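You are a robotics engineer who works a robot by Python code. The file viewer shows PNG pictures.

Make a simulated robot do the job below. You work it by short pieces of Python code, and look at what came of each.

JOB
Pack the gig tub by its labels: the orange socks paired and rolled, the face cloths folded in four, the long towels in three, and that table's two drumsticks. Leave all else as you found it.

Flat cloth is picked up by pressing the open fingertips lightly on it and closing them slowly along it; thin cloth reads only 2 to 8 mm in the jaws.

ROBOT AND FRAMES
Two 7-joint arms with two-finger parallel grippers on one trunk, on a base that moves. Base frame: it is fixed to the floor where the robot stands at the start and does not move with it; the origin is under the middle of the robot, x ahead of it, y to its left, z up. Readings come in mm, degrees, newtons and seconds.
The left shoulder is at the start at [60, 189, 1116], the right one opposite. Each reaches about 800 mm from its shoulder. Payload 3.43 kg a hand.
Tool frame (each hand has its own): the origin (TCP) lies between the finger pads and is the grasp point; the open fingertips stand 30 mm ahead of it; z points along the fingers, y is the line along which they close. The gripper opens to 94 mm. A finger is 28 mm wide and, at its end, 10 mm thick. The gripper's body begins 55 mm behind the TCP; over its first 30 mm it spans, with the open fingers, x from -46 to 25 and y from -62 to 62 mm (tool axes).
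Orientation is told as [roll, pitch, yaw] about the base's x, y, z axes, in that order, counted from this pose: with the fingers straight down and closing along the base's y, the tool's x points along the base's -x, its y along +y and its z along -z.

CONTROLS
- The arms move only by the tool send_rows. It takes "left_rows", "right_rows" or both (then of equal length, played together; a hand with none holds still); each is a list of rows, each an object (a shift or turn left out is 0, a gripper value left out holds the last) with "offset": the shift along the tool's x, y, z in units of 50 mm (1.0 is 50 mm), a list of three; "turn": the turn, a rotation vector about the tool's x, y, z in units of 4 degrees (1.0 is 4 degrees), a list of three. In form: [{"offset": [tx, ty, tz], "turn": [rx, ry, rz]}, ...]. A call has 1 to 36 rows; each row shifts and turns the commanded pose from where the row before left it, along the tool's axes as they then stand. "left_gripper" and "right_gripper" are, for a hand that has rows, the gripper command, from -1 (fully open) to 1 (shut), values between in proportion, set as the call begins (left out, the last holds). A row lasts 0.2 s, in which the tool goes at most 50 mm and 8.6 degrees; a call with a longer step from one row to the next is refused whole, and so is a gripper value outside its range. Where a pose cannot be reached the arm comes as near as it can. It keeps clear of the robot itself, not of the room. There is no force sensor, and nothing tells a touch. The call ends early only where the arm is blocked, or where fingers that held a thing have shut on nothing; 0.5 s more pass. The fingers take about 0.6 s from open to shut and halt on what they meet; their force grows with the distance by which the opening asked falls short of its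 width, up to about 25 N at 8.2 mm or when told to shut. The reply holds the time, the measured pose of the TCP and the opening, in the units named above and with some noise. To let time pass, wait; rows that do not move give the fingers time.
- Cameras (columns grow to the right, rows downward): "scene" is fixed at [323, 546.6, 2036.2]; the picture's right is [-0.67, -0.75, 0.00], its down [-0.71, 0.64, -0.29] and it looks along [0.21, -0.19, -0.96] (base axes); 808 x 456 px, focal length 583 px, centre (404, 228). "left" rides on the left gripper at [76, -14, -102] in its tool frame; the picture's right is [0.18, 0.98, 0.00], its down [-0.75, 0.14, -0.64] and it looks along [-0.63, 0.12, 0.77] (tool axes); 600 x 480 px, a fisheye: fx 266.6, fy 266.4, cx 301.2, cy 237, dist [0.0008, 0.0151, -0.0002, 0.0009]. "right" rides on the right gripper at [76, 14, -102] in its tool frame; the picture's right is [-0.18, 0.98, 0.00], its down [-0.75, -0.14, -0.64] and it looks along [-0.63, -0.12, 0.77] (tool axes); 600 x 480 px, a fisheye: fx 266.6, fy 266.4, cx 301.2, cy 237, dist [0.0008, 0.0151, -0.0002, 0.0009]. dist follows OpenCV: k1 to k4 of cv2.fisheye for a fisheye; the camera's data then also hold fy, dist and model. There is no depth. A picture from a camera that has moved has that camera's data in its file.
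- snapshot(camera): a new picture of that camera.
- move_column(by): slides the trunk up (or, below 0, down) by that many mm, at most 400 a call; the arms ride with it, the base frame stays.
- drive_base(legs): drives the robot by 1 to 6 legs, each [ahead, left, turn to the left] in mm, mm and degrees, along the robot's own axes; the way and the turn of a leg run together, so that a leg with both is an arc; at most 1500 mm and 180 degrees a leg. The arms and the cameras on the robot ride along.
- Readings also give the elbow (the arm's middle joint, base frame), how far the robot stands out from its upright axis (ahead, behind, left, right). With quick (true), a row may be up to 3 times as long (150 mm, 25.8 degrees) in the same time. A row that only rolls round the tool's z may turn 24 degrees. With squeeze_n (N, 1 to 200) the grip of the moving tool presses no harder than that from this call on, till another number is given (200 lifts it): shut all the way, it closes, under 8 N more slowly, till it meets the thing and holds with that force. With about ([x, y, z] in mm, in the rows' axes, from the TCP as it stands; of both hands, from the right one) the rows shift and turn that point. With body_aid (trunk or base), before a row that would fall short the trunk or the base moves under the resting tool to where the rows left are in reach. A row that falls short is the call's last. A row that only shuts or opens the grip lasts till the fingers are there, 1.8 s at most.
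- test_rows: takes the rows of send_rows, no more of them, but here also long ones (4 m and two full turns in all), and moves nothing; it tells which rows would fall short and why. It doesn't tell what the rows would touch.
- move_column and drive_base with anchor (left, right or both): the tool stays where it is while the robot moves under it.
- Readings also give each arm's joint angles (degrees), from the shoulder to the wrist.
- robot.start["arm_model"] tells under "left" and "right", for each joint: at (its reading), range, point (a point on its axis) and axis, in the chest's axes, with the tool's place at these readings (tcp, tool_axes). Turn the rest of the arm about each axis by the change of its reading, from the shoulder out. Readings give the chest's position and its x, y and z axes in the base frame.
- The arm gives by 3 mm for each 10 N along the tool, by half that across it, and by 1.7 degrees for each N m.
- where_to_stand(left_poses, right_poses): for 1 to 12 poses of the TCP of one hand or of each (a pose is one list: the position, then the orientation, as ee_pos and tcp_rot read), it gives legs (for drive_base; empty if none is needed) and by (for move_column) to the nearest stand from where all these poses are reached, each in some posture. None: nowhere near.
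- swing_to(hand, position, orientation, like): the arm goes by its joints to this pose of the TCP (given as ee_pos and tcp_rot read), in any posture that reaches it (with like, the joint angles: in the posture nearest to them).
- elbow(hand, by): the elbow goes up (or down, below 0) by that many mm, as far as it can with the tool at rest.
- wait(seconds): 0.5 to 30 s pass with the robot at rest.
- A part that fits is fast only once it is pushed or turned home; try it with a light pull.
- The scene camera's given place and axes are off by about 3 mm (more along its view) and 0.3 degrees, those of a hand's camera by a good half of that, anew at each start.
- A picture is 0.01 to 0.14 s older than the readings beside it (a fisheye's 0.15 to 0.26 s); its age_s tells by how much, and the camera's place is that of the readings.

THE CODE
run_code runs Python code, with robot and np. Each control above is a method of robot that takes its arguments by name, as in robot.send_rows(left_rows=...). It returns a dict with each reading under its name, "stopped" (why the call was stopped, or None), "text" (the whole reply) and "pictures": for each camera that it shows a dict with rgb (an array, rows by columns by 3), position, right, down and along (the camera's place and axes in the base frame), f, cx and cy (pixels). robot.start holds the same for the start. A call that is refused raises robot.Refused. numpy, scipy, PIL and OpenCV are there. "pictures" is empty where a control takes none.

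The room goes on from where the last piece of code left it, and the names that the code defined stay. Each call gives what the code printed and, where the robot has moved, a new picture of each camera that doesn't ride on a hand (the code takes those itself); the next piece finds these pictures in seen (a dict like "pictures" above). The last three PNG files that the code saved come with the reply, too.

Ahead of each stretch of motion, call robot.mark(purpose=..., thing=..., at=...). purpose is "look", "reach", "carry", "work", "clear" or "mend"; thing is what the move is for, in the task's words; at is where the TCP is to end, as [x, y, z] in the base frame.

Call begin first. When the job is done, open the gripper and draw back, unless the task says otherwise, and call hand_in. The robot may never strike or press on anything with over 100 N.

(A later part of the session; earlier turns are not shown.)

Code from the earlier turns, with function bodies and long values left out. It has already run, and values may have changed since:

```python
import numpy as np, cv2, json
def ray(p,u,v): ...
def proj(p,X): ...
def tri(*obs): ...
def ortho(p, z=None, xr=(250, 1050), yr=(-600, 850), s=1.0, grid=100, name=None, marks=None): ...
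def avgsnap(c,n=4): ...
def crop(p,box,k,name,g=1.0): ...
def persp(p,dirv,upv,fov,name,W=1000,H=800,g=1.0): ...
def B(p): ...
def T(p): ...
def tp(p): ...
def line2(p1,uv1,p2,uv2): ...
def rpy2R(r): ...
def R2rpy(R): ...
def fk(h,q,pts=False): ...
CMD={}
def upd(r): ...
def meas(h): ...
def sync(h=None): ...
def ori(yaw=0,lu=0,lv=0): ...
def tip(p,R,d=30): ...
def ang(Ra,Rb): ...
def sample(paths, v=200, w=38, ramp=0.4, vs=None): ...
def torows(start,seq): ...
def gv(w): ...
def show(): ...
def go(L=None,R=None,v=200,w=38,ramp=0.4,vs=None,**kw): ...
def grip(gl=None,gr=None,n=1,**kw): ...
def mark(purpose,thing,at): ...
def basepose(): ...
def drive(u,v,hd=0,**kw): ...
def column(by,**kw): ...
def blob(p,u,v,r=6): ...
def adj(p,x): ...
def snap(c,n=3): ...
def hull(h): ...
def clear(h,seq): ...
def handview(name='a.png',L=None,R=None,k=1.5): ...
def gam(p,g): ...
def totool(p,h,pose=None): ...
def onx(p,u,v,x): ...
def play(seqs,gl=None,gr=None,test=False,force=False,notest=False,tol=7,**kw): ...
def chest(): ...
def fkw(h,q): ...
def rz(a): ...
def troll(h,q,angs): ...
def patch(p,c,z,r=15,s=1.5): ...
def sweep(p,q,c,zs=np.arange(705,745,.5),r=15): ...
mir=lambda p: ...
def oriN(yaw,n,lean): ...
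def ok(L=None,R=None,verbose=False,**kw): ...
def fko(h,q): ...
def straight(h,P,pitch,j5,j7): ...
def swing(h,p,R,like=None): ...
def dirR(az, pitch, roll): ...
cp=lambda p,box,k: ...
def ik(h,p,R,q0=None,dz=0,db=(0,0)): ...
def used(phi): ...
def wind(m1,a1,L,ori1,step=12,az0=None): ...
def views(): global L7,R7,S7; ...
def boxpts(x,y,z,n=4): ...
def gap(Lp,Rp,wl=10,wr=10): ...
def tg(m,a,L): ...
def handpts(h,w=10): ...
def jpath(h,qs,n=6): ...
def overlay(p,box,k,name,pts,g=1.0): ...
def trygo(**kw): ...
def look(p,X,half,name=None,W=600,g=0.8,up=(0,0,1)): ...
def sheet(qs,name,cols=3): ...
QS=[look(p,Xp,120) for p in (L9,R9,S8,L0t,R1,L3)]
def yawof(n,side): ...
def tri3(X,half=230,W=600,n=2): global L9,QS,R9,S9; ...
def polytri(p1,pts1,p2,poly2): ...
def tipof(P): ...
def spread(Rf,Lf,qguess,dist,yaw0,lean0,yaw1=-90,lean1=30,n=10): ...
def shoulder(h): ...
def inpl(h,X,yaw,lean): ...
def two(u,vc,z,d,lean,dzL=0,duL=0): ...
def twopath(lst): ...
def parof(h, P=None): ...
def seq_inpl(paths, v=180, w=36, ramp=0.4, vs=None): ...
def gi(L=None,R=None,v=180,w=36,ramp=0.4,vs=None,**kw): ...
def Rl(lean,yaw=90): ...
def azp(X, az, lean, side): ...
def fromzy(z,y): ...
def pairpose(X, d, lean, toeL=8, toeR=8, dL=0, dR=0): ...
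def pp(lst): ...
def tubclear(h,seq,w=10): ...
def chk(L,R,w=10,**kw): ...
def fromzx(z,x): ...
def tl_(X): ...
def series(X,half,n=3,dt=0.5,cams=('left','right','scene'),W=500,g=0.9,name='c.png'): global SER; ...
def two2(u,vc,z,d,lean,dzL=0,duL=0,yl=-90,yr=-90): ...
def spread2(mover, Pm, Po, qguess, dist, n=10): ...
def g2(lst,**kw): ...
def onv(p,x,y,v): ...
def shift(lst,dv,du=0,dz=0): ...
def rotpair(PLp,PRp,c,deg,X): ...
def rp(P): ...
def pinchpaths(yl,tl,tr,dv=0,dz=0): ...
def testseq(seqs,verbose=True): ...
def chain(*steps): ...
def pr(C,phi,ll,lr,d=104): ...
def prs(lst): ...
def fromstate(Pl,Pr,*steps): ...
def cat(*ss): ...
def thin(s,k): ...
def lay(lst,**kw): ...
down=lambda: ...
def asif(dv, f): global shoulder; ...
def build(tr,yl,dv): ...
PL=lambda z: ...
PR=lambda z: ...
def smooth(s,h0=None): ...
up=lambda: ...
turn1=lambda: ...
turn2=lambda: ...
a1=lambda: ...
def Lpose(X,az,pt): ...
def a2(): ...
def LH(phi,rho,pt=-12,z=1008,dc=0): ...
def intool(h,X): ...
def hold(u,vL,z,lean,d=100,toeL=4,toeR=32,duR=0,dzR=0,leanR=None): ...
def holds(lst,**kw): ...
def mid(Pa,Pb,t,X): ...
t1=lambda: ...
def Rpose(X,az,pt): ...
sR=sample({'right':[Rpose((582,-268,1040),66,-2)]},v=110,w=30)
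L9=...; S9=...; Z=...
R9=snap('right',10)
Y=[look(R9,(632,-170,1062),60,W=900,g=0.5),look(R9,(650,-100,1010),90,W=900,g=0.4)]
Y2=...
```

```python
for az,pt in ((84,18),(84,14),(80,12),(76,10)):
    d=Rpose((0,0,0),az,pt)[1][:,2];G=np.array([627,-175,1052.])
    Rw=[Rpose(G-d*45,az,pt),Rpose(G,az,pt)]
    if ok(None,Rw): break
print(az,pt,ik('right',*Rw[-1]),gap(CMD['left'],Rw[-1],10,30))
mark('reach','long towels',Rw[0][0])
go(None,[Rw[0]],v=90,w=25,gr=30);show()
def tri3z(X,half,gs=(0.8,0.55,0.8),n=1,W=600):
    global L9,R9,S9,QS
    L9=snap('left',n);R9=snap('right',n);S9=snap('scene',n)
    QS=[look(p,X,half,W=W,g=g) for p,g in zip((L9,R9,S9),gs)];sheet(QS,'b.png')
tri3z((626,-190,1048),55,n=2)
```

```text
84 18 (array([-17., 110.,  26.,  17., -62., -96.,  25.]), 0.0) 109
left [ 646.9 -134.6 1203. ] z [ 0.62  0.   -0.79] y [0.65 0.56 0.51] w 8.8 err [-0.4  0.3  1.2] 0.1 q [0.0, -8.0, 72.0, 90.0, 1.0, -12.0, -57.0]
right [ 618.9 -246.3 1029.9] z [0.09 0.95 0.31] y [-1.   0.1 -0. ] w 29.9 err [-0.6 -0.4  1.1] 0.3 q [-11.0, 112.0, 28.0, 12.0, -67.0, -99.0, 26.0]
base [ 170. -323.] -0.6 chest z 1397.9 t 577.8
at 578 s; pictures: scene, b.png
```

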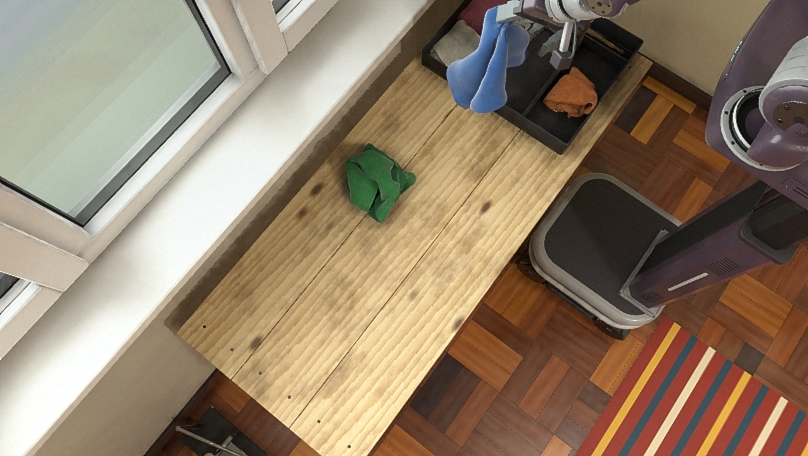

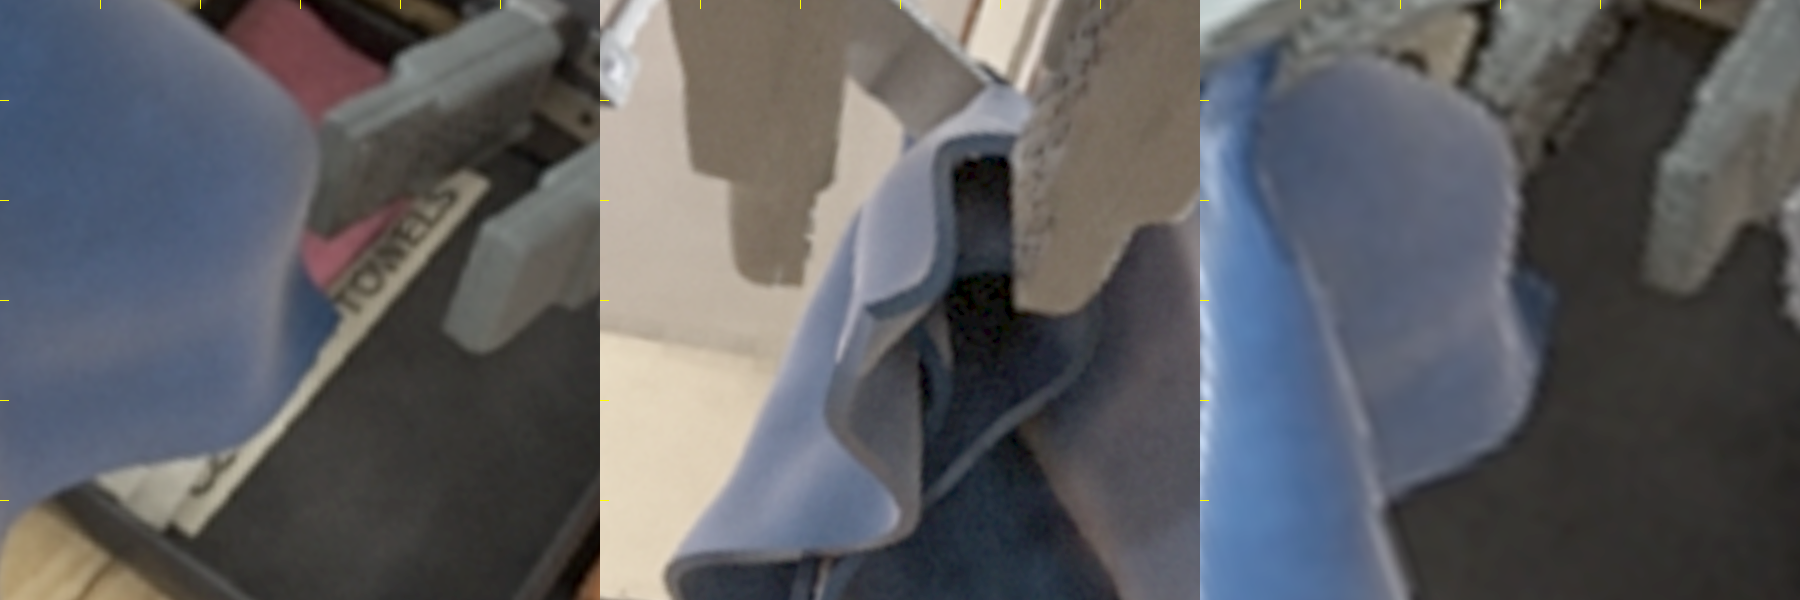

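```python
c=tri((QS[0],338,308),(QS[1],270,312));print(c,intool('right',c[0]))
e=polytri(QS[1],[(340,270),(345,200),(235,390),(260,455)],QS[0],[(315,170),(303,230),(310,275),(338,308),(320,360),(285,410),(230,447),(130,468)])
for x in e: print(intool('right',x))
ct=intool('right',c[0]);p,Rm=CMD['right']
off=np.array([ct[0]-7,np.clip(ct[1]-3,-6,6),ct[2]-3]);print(off)
P=(p+Rm@off,Rm)
if ok(None,[P]):
    mark('reach','long towels',P[0])
    go(None,[P],v=45);tri3z((626,-185,1048),55,n=1);show()
```

```text
(array([ 620.7, -195. , 1041.2]), [1.7, 1.7]) [ 5.2  3.3 52.2]
(340, 270) (array([ 631.2, -199.1, 1048.1]), [0.0, 0.0]) [307. 254.]
(345, 200) (array([ 632.1, -201.4, 1064.5]), [0.0, 0.0]) [311. 188.]
(235, 390) (array([ 617.6, -171. , 1040.1]), [0.0, 0.0]) [274. 418.]
(260, 455) (array([ 623.8, -165.9, 1029.7]), [0.1, 0.1]) [231. 446.]
[-2.3 -7.5 51.5]
[-18.6  -8.7  54.5]
[13.5  8.8 74.3]
[25.2  3.1 76.5]
[-1.8  0.3 49.2]
left [ 647.3 -134.4 1202.8] z [ 0.62  0.   -0.79] y [0.65 0.56 0.51] w 8.8 err [-0.   0.5  1. ] 0.1 q [0.0, -8.0, 71.0, 90.0, 1.0, -12.0, -57.0]
right [ 624.3 -200.5 1046.3] z [0.1  0.95 0.31] y [-0.99  0.11  0.  ] w 29.9 err [ 0.2 -0.6  0.6] 0.2 q [-18.0, 108.0, 29.0, 16.0, -61.0, -96.0, 25.0]
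base [ 170. -323.] -0.6 chest z 1397.4 t 579.8
at 580 s; pictures: scene, b.png
```

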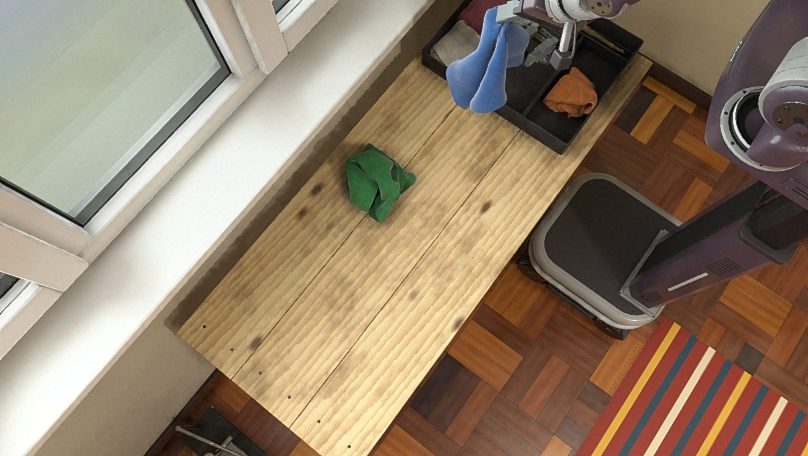

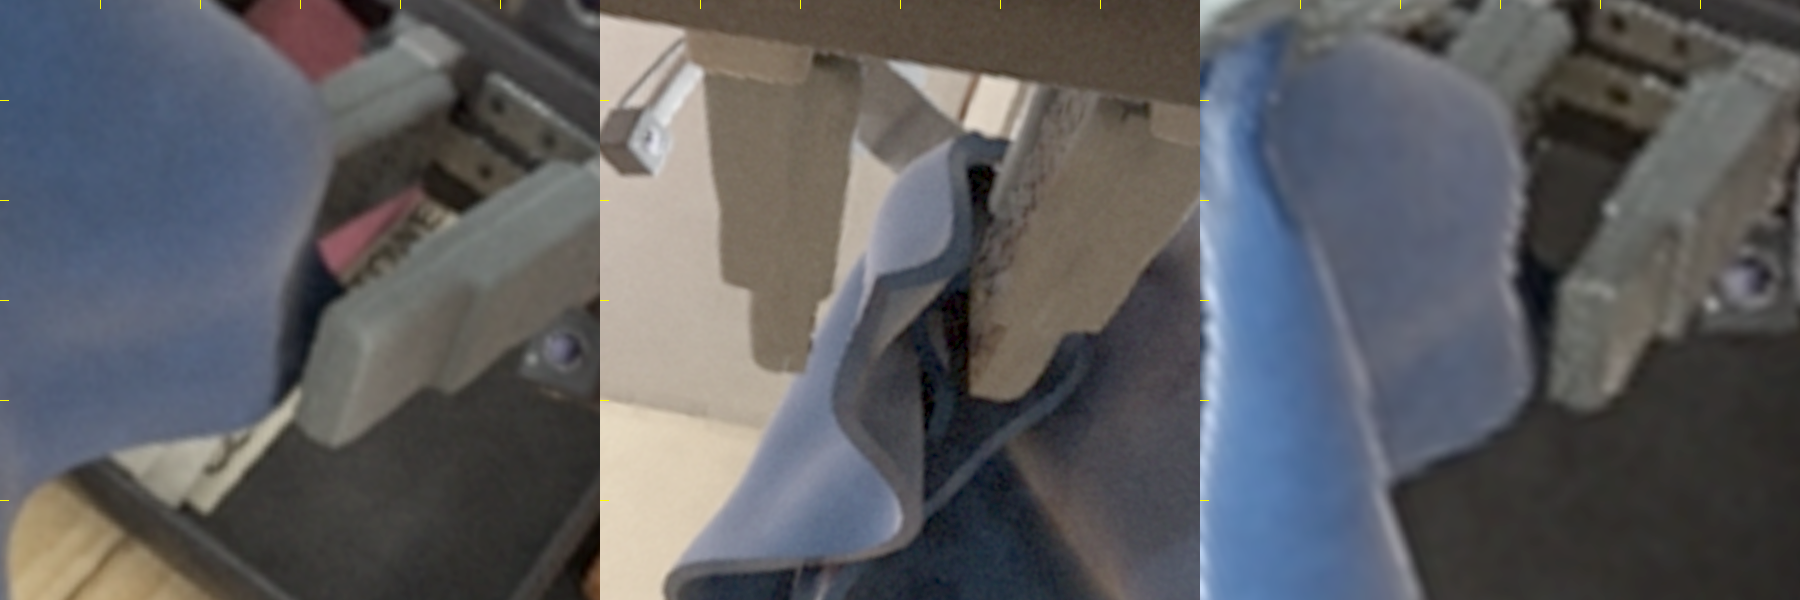

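```python
grip(gr=0,squeeze_n=25);show()
PRh=inpl('right',(650,-250,1185),90,40)
m=mid(CMD['right'],PRh,0.5,(636,-222,1115))
s1=chain(lambda:sample({'right':[m,PRh]},v=110,w=34))
print([gap(CMD['left'],b,10,10) for b in s1['right']],[round(np.linalg.norm(tipof(CMD['left'])-tipof(b))) for b in s1['right']])
testseq(s1);print(ik('right',*PRh))
tri3z((626,-185,1048),55,n=1)
```

```text
left [ 647.3 -134.3 1202.8] z [ 0.62  0.   -0.79] y [0.65 0.56 0.51] w 8.8 err [0.  0.6 1. ] 0.1 q [0.0, -8.0, 71.0, 90.0, 1.0, -12.0, -57.0]
right [ 624.1 -199.8 1046.3] z [0.1  0.95 0.31] y [-0.99  0.11  0.  ] w 6.8 err [0.  0.1 0.6] 0.2 q [-18.0, 108.0, 29.0, 16.0, -61.0, -96.0, 25.0]
base [ 170. -323.] -0.6 chest z 1397.4 t 580.3
[104, 100, 94, 89, 85, 81, 78, 75, 73, 72, 73, 69, 63, 57, 51, 48] [133, 129, 125, 121, 118, 116, 114, 112, 110, 109, 109, 109, 111, 113, 116, 116]
16 1 every row is in reach
(array([-32.,  26.,  26., 107.,   0., -19., -58.]), 0.0)
at 580 s; pictures: scene, b.png
```

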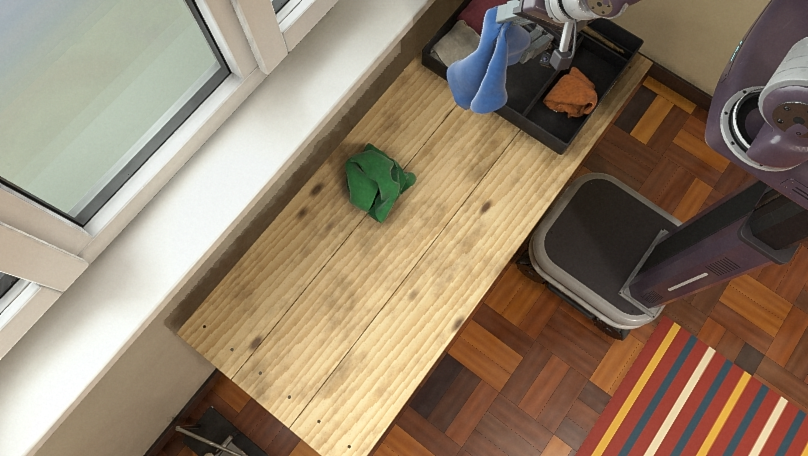

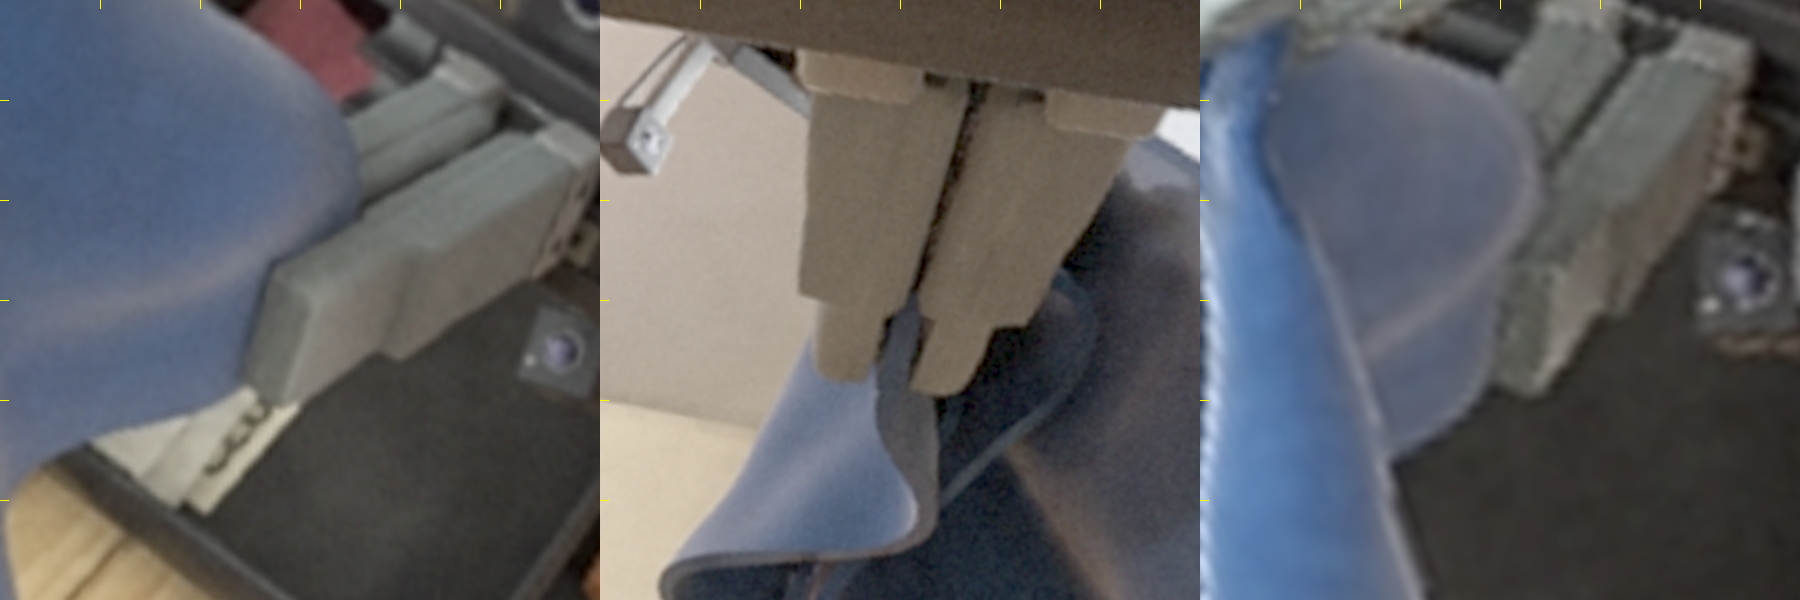

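```python
PRh2=inpl('right',(655,-275,1235),90,43)
def a2():
    sR=sample({'right':[PRh2]},v=70)['right']
    P1=inpl('left',(635,-90,1200),-66,42)
    sL=sample({'left':[P1,Lpose((590,-50,1120),-35,-32),Lpose((560,-80,1010),-58,-8)]},v=140,w=32)['left']
    while len(sR)<len(sL): sR.append(sR[-1])
    return {'left':[CMD['left']]*2+sL,'right':[CMD['right']]*2+sR}
mark('carry','long towels',PRh[0])
play(s1)
s2=chain(a2);print(min(gap(a,b,40,10) for a,b in zip(s2['left'],s2['right'])))
if testseq(s2):
    mark('clear','long towels',(545,-55,1014))
    play(s2,gl=40);show();tri3z((655,-275,1020),270,gs=(0.7,0.8,0.8))
    handview('a.png',L9,R9)
```

```text
48
20 1 every row is in reach
left [ 544.5  -55.9 1015.1] z [ 0.53 -0.84 -0.13] y [0.84 0.54 0.  ] w 39.8 err [ 0.2 -1.1  0.9] 0.6 q [51.0, 83.0, 37.0, 59.0, -109.0, -83.0, 1.0]
right [ 636.8 -285.7 1258. ] z [ 0.6   0.33 -0.73] y [-0.79  0.11 -0.6 ] w 6.6 err [-0.2 -0.9  1.1] 0.2 q [-30.0, -19.0, 88.0, 67.0, -25.0, 1.0, -36.0]
base [ 170. -323.] -0.6 chest z 1403.9 t 591.3
at 594 s; pictures: scene, b.png, a.png
```

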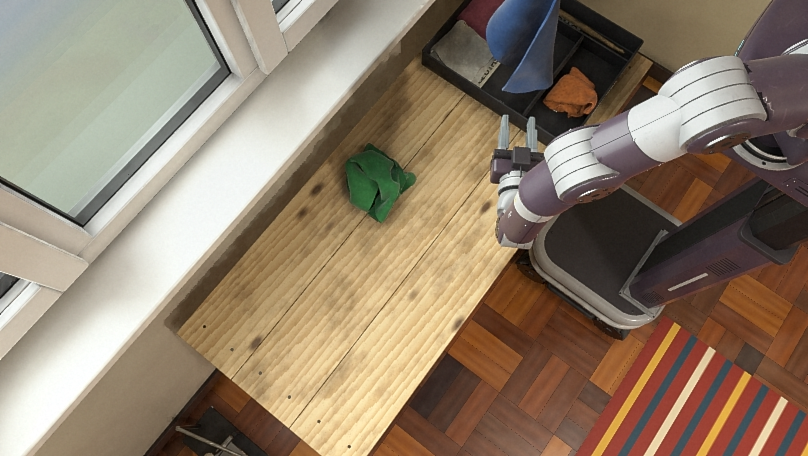

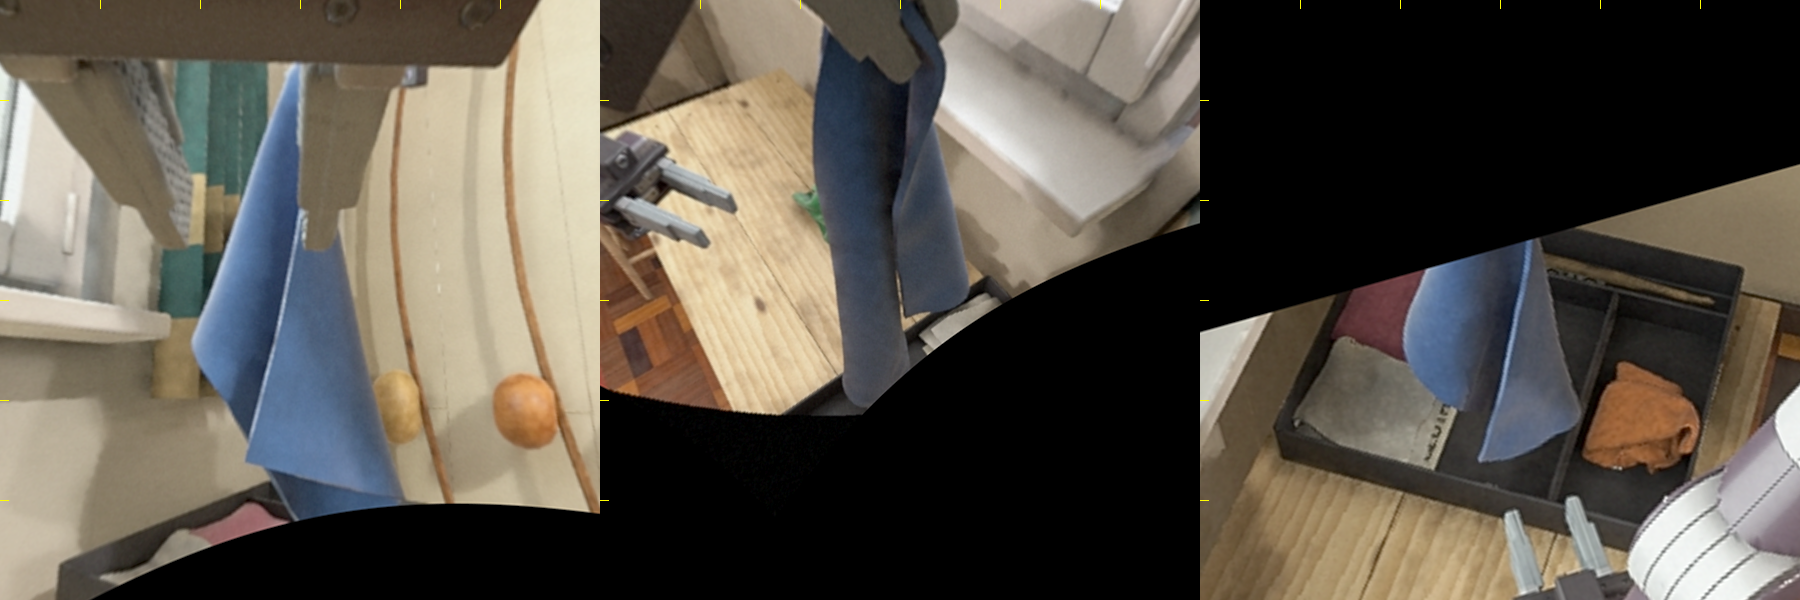

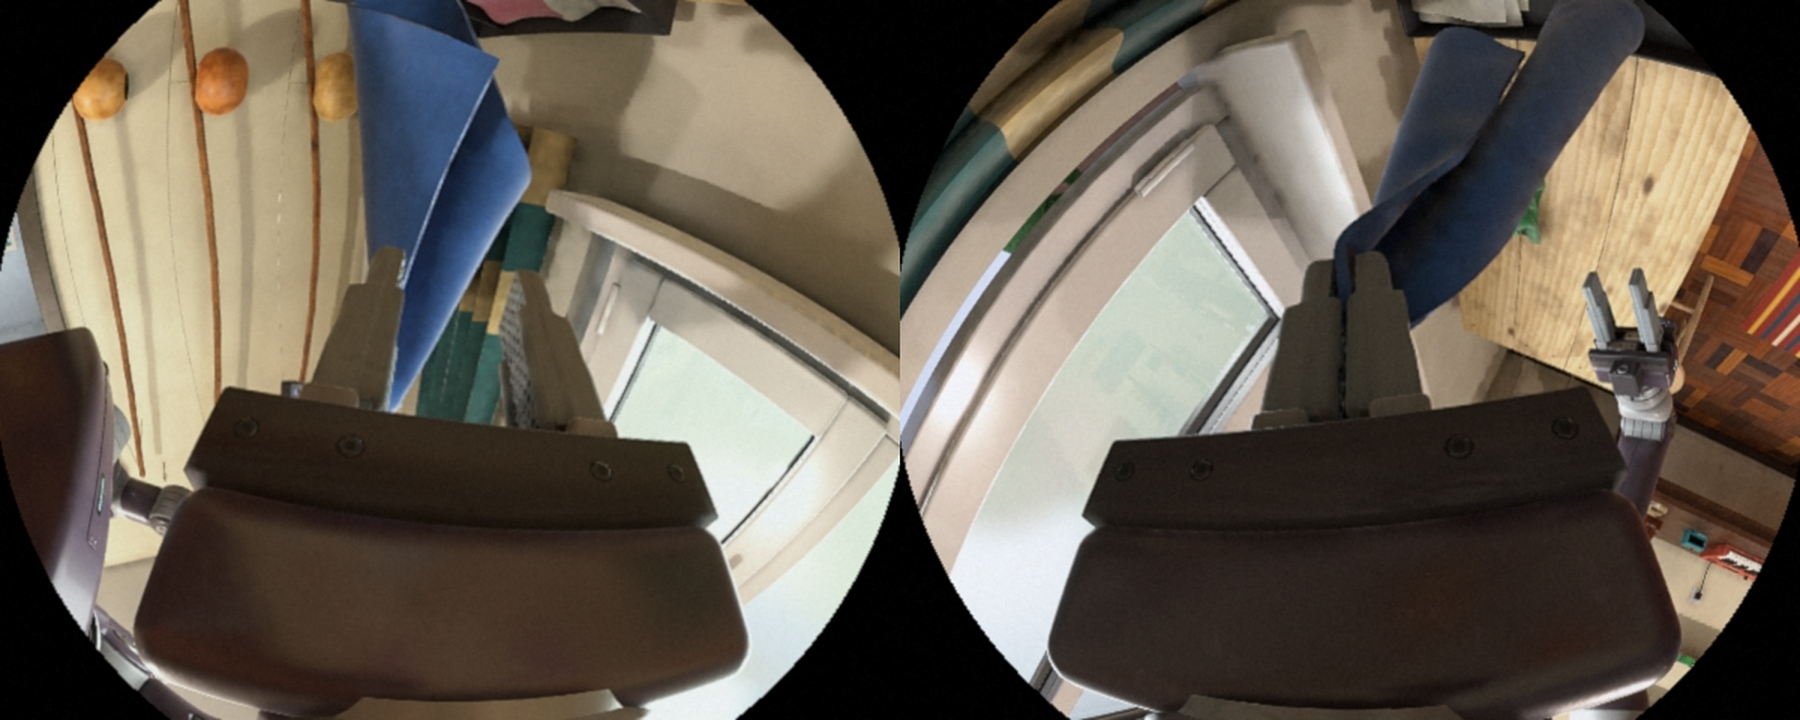

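```python
Q=QS;tR=tipof(meas('right'));print(tR)
c1=tri((Q[0],247,462),(Q[2],281,461));print('c1',c1,np.linalg.norm(c1[0]-tR))
o,d=ray(Q[1],305,317)
for t in range(280,480,20):
    X=o+d*t;print(X.round(),round(np.linalg.norm(X-tR)),proj(Q[0],X).round(),proj(Q[2],X).round())
print('far lobe',tri((Q[0],193,343),(Q[2],204,345)),tri((Q[0],193,343),(Q[1],368,290)))
L9=snap('left',3);R9=snap('right',3);S9=snap('scene',3)
Y=[look(L9,(655,-275,960),200,W=700,g=0.7),look(R9,(665,-270,980),110,W=700,g=0.6),look(S9,(655,-275,980),150,W=700,g=0.7)];sheet(Y,'c.png')
```

```text
[ 654.82685844 -275.88189185 1236.08098157]
c1 (array([ 641.3, -181.2,  899.1]), [2.7, 2.7]) 350.2910482477608
[ 642. -300. 1044.] 194 [325. 278.] [322. 267.]
[ 647. -293. 1025.] 212 [317. 297.] [314. 283.]
[ 652. -287. 1007.] 229 [309. 316.] [307. 300.]
[ 657. -280.  989.] 247 [301. 335.] [299. 316.]
[ 662. -274.  971.] 266 [292. 355.] [292. 332.]
[ 667. -267.  952.] 284 [283. 377.] [285. 347.]
[ 672. -261.  934.] 303 [274. 398.] [278. 363.]
[ 677. -254.  916.] 322 [264. 421.] [271. 378.]
[ 682. -248.  898.] 341 [254. 444.] [264. 393.]
[ 687. -241.  879.] 360 [244. 469.] [258. 407.]
far lobe (array([ 732.9, -226. ,  981.6]), [1.8, 1.8]) (array([ 753. , -270.4,  973.6]), [22.2, 22.2])
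at 600 s; pictures: none, as the robot has not moved
```

View /workdir/runs/start0/c.png

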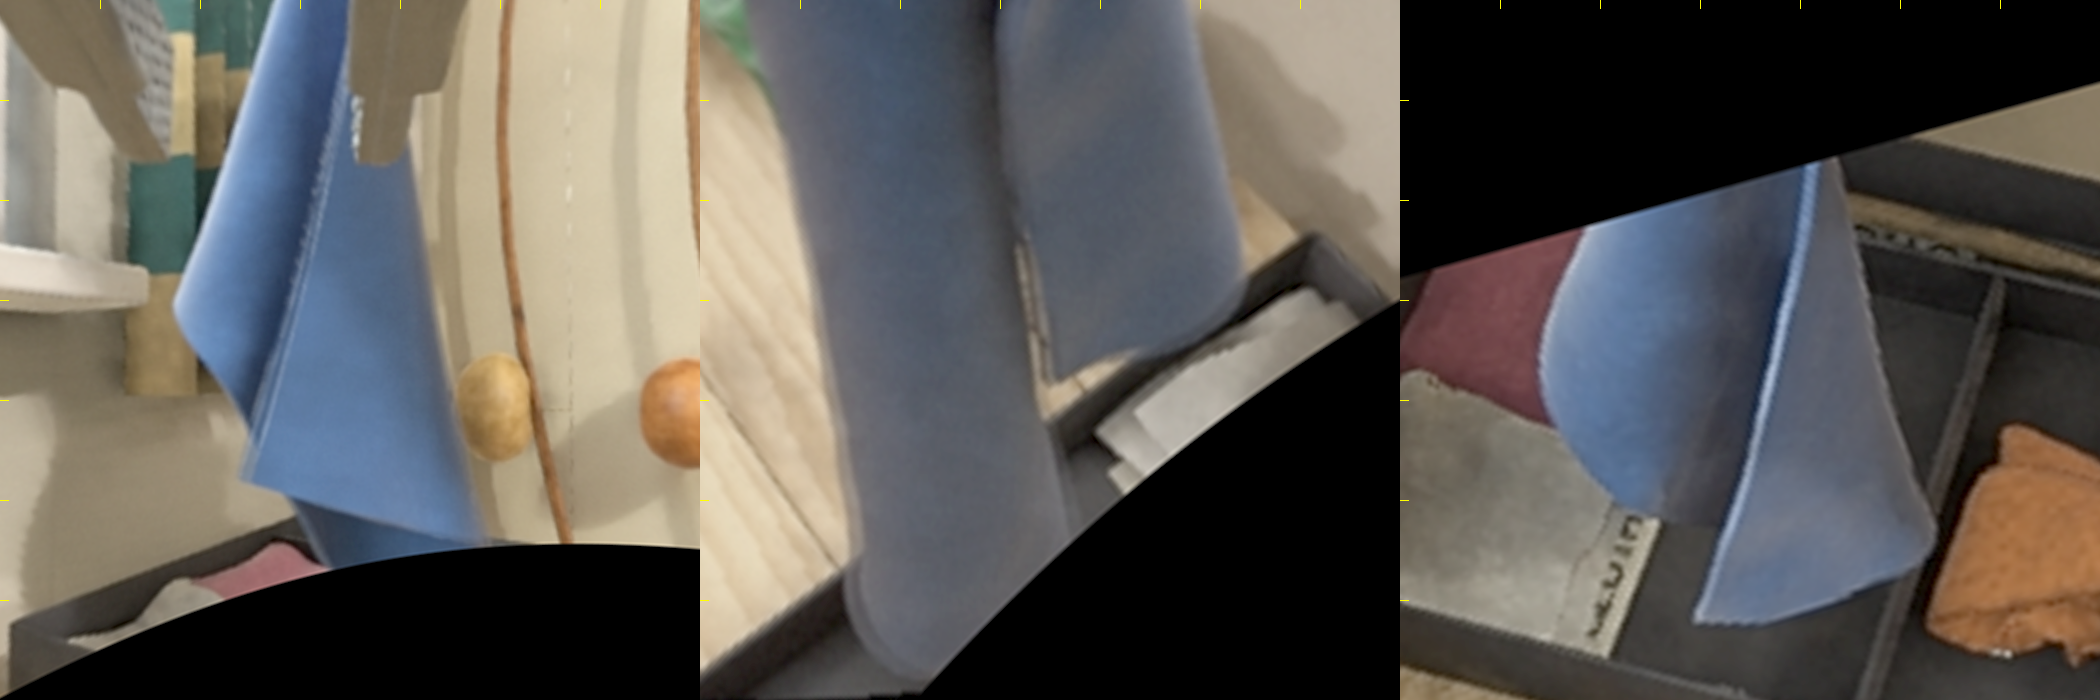

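```python
for X in ((655,-275,1236),(700,-260,1236),(730,-260,1236)):
    for ln in (10,20,45,55):
        P=inpl('right',X,0,ln);print(X,ln,ik('right',*P,q0=[-30,0,60,80,0,0,50]))
print(robot.start['text'][:1500])
```

```text
(655, -275, 1236) 10 (array([-29.,  18.,  43.,  65.,   0.,  44.,  29.]), 0.0)
(655, -275, 1236) 20 (array([-29.,   9.,  50.,  73.,   0.,  29.,  29.]), 0.0)
(655, -275, 1236) 45 (array([-30.,  -5.,  65.,  87.,   2., -11.,  28.]), 0.0)
(655, -275, 1236) 55 (array([-30.,  -8.,  72.,  88.,   1., -27.,  28.]), 0.0)
(700, -260, 1236) 10 (array([-28.,  31.,  35.,  55.,   0.,  50.,  28.]), 0.0)
(700, -260, 1236) 20 (array([-28.,  20.,  44.,  63.,   0.,  34.,  28.]), 0.0)
(700, -260, 1236) 45 (array([-29.,   5.,  60.,  77.,   2.,  -7.,  26.]), 0.0)
(700, -260, 1236) 55 (array([-29.,   2.,  68.,  78.,   1., -23.,  27.]), 0.0)
(730, -260, 1236) 10 (array([-27.,  39.,  29.,  48.,   0.,  54.,  27.]), 0.0)
(730, -260, 1236) 20 (array([-27.,  27.,  39.,  57.,   0.,  37.,  27.]), 0.0)
(730, -260, 1236) 45 (array([-27.,  11.,  56.,  73.,   2.,  -5.,  25.]), 0.0)
(730, -260, 1236) 55 (array([-27.,   8.,  65.,  73.,   1., -20.,  26.]), 0.0)
time: 0.0
left_ee_pos: [387.7, 420.2, 909.8]
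left_tcp_rot: [-0.3, 0.4, 0.1]
left_grip_width: 94.0
left_joint angles: [36.1, 28.3, 22.1, 97.8, 0.6, 31.7, -36.6]
left_elbow: [237.9, 317.9, 1329.8]
right_ee_pos: [345.9, 46.8, 975.4]
right_tcp_rot: [-0.3, 0.3, 0.3]
right_grip_width: 94.0
right_joint angles: [-40.6, 17.6, 17.9, 106.9, -0.6, 37.4, 40.9]
right_elbow: [188.0, -79.1, 1376.0]
trunk travel left (down, up): [-688.0, 302.0]
robot x, y, heading: [-1.4, 2.5, 0.1]
stands out: [440.0, 230.0, 480.0, 280.0]
chest position: [12.6, 1.7, 1116.9]
chest axes: [[0.9999, -0.0001, -0.0112], [0.0, 1.0, -0.0014], [0.0112, 0.0014, 0.9999]]
at 600 s; pictures: none, as the robot has not moved
```

```python
s=seq_inpl({'right':[(668,-268,1238,65,28),(680,-262,1240,12,17)]},v=80,w=32)
if testseq(s):
    mark('work','long towels',(672,-266,1268))
    play(s);robot.wait(seconds=1.5);show();tri3z((675,-260,1000),190,gs=(0.7,0.7,0.7));handview('a.png',L9,R9)
```

```text
16 1 every row is in reach
left [ 544.6  -55.8 1015. ] z [ 0.53 -0.84 -0.13] y [0.84 0.54 0.  ] w 39.8 err [ 0.3 -1.   0.8] 0.5 q [51.0, 83.0, 37.0, 59.0, -109.0, -83.0, 1.0]
right [ 672.2 -267.4 1269.8] z [ 0.26  0.14 -0.96] y [-0.22  0.97  0.08] w 5.6 err [-0.1 -1.2  1.1] 0.1 q [-29.0, 23.0, 32.0, 75.0, -0.0, 33.0, 17.0]
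base [ 170. -323.] -0.6 chest z 1403.8 t 603.7
at 609 s; pictures: scene, b.png, a.png
```

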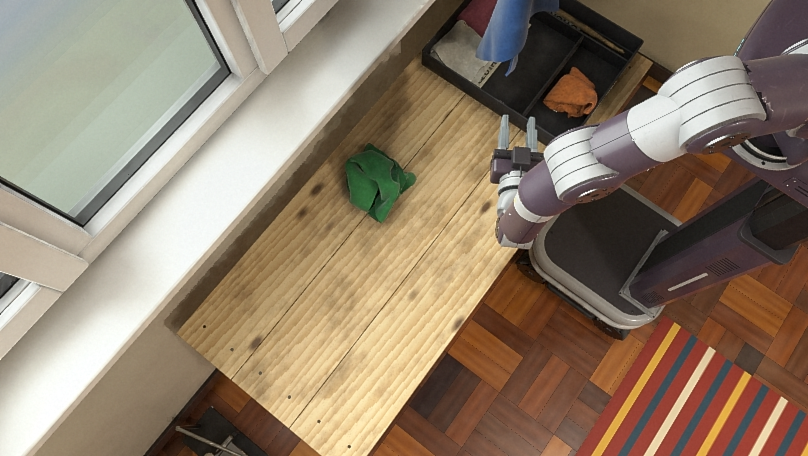

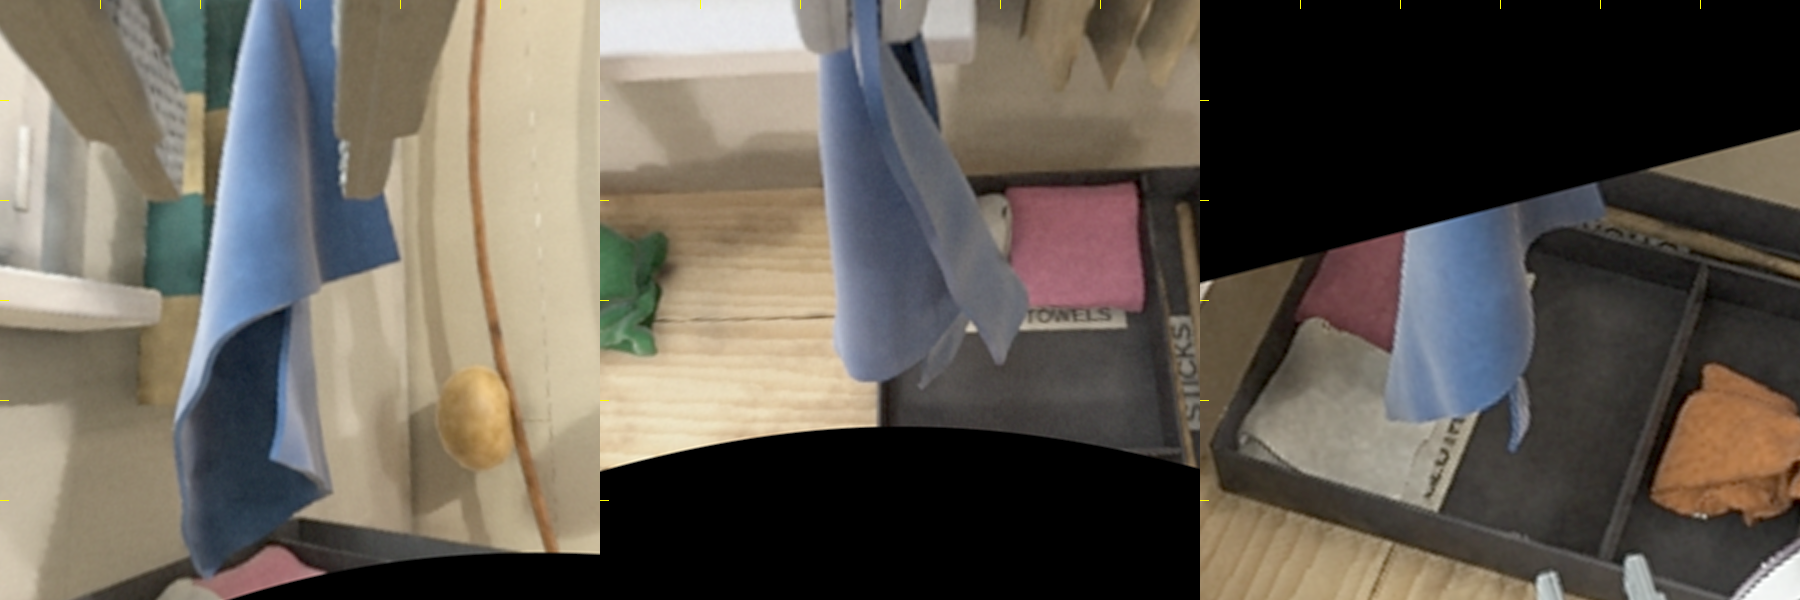

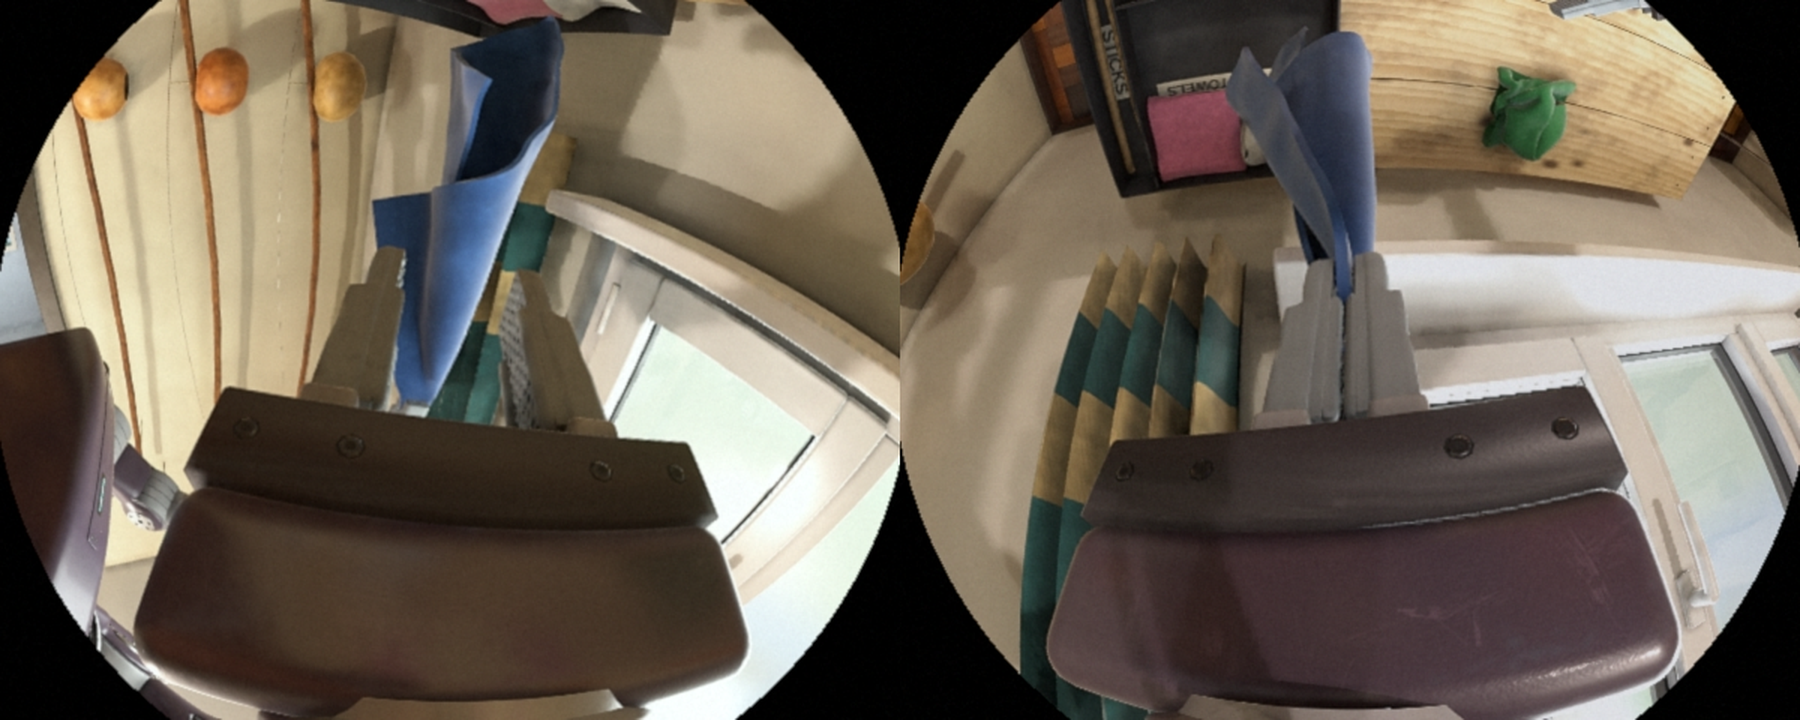

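```python
Q=QS;tR=tipof(meas('right'));print(tR.round())
c2=tri((Q[0],400,260),(Q[1],400,365),(Q[2],404,214));print('c2',c2,np.linalg.norm(c2[0]-tR))
c1=tri((Q[0],270,460),(Q[1],321,388),(Q[2],312,451));print('c1',c1,np.linalg.norm(c1[0]-tR))
print('bottom edge');Eb=polytri(Q[0],[(380,266),(360,272),(340,278),(322,284)],Q[1],[(400,365),(415,335),(428,308),(422,285),(400,255),(370,205)])
print('bottom edge scene');polytri(Q[0],[(380,266),(360,272),(340,278),(322,284)],Q[2],[(404,214),(385,221),(360,229),(340,236),(328,250)])
print('top edge');Et=polytri(Q[0],[(394,235),(385,200)],Q[1],[(400,365),(380,335),(355,298),(325,240),(290,170),(270,100)])
print('low',tri((Q[0],205,577),(Q[2],190,416)))
```

```text
[ 680. -263. 1241.]
c2 (array([ 628.7, -319. , 1031.9]), [3.9, 2.4, 3.9]) 222.46654974155322
c1 (array([ 654.5, -241.4,  892.6]), [26.6, 34.3, 17.7]) 350.10021101220246
bottom edge
(380, 266) (array([ 654.3, -331.9, 1031. ]), [0.0, 0.0]) [424. 317.]
(360, 272) (array([ 671.3, -333. , 1028.5]), [0.1, 0.1]) [423. 290.]
(340, 278) (array([ 685.1, -327.1, 1024.5]), [0.0, 0.0]) [411. 270.]
(322, 284) (array([ 697.1, -321.3, 1020.2]), [0.2, 0.2]) [399. 254.]
bottom edge scene
(380, 266) (array([ 644.5, -312.4, 1026.8]), [0.1, 0.1]) [373. 225.]
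(360, 272) (array([ 656.4, -305.5, 1022.9]), [0.0, 0.0]) [351. 232.]
(340, 278) (array([ 665.8, -294.5, 1018.1]), [0.1, 0.1]) [332. 246.]
(322, 284) (array([ 671.6, -289.8, 1014.8]), [4.9, 4.9]) [328. 250.]
top edge
(394, 235) (array([ 632.8, -310.7, 1046.5]), [0.1, 0.1]) [390. 350.]
(385, 200) (array([ 635.8, -303.9, 1069.7]), [0.0, 0.0]) [379. 334.]
low (array([ 760.6, -267.9,  814.8]), [0.6, 0.6])
at 609 s; pictures: none, as the robot has not moved
```

```python
series((650,-312,1035),75,n=3,dt=0.5,W=450,g=0.7)
```

```text
at 617 s; pictures: scene, c.png
```

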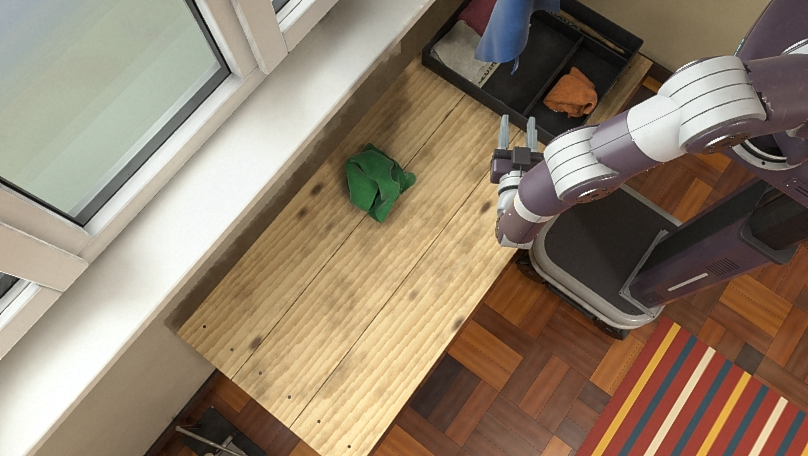

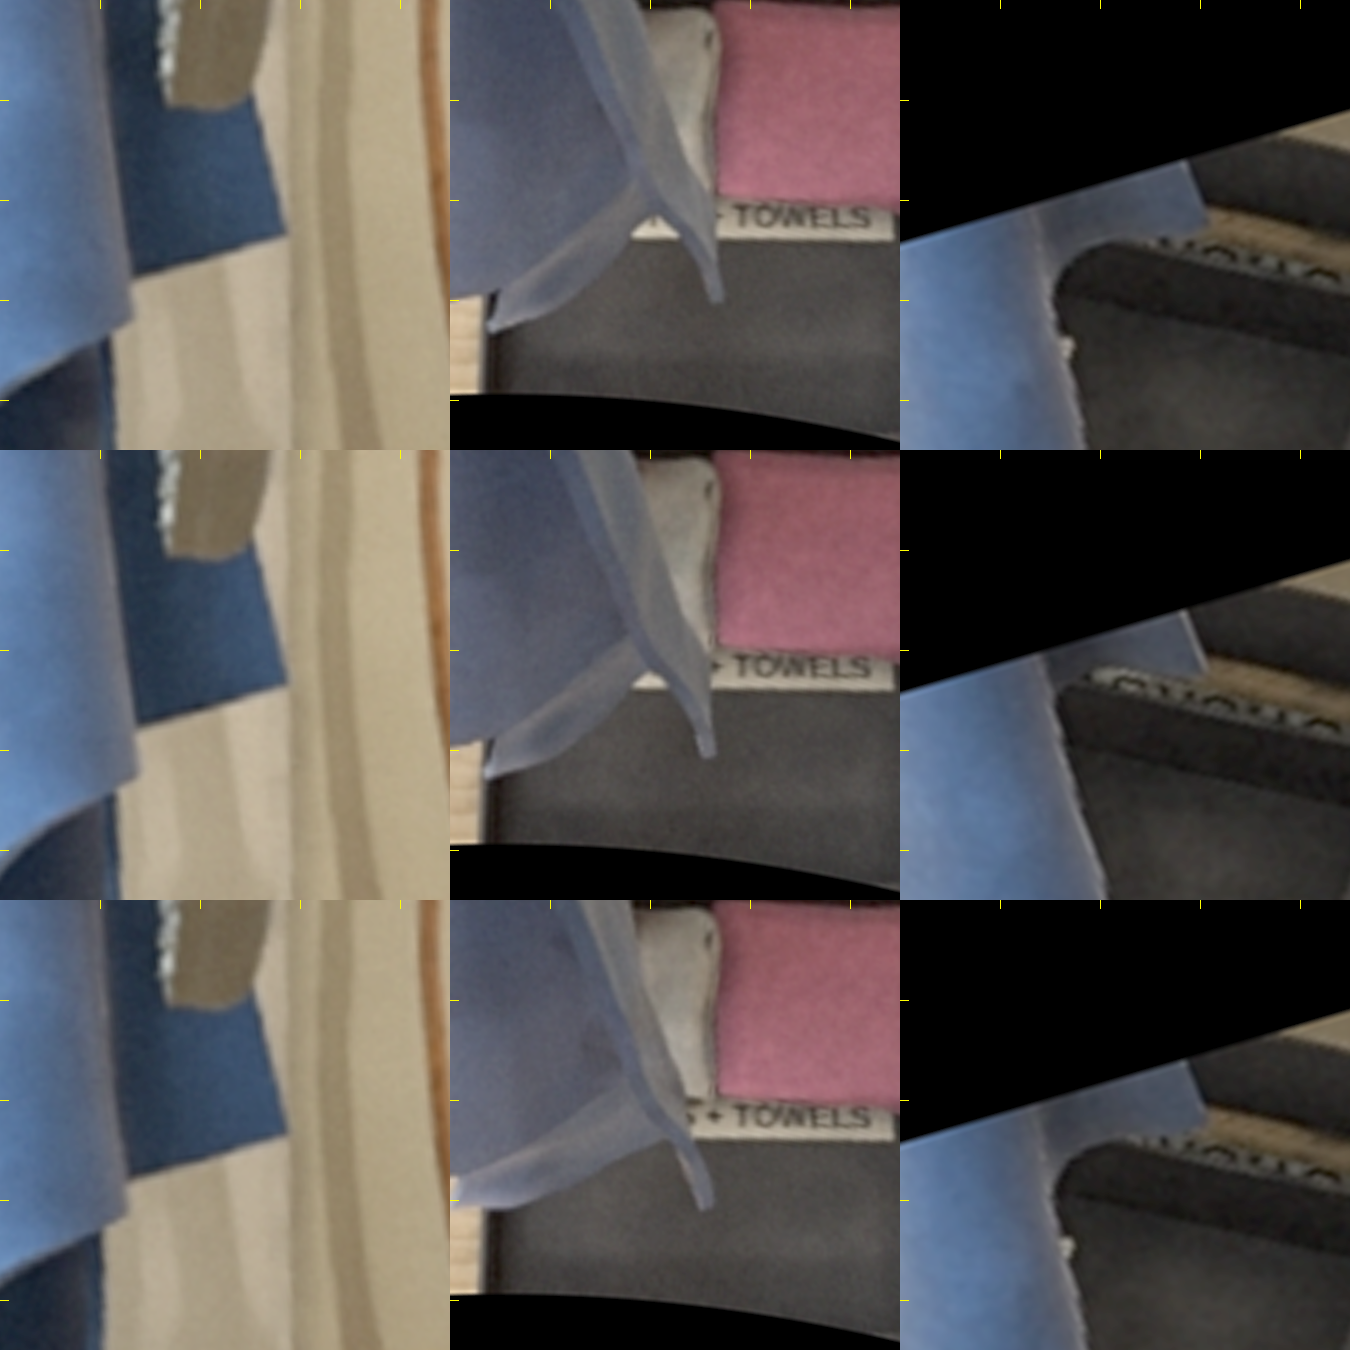

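```python
sR=seq_inpl({'right':[(690,-258,1240,-45,16)]},v=60,w=22)['right']
sL=sample({'left':[Lpose((555,-180,1052),-46,-12)]},v=45,w=10)['left']
while len(sL)<len(sR): sL.append(sL[-1])
while len(sR)<len(sL): sR.append(sR[-1])
s={'left':sL,'right':sR};print(ik('left',*sL[-1]))
if testseq(s):
    mark('reach','long towels',sL[-1][0])
    play(s,gl=40);robot.wait(seconds=2);show();series((635,-255,1035),75,n=3,dt=0.5,W=450,g=0.7)
```

```text
(array([ 36.,  64.,  54.,  83., -78., -81., -21.]), 0.0)
15 1 every row is in reach
left [ 535.2 -159.5 1058.8] z [ 0.68 -0.7  -0.2 ] y [ 0.72  0.7  -0.01] w 39.8 err [ 0.6 -0.6  0.6] 0.4 q [36.0, 64.0, 56.0, 82.0, -78.0, -82.0, -21.0]
right [ 683.1 -262.7 1269.6] z [ 0.24  0.13 -0.96] y [0.67 0.69 0.26] w 3.0 err [ 0.3 -0.8  0.8] 0.3 q [-29.0, 26.0, 30.0, 72.0, -0.0, 36.0, 74.0]
base [ 170. -323.] -0.6 chest z 1403.8 t 620.1
at 624 s; pictures: scene, c.png
```

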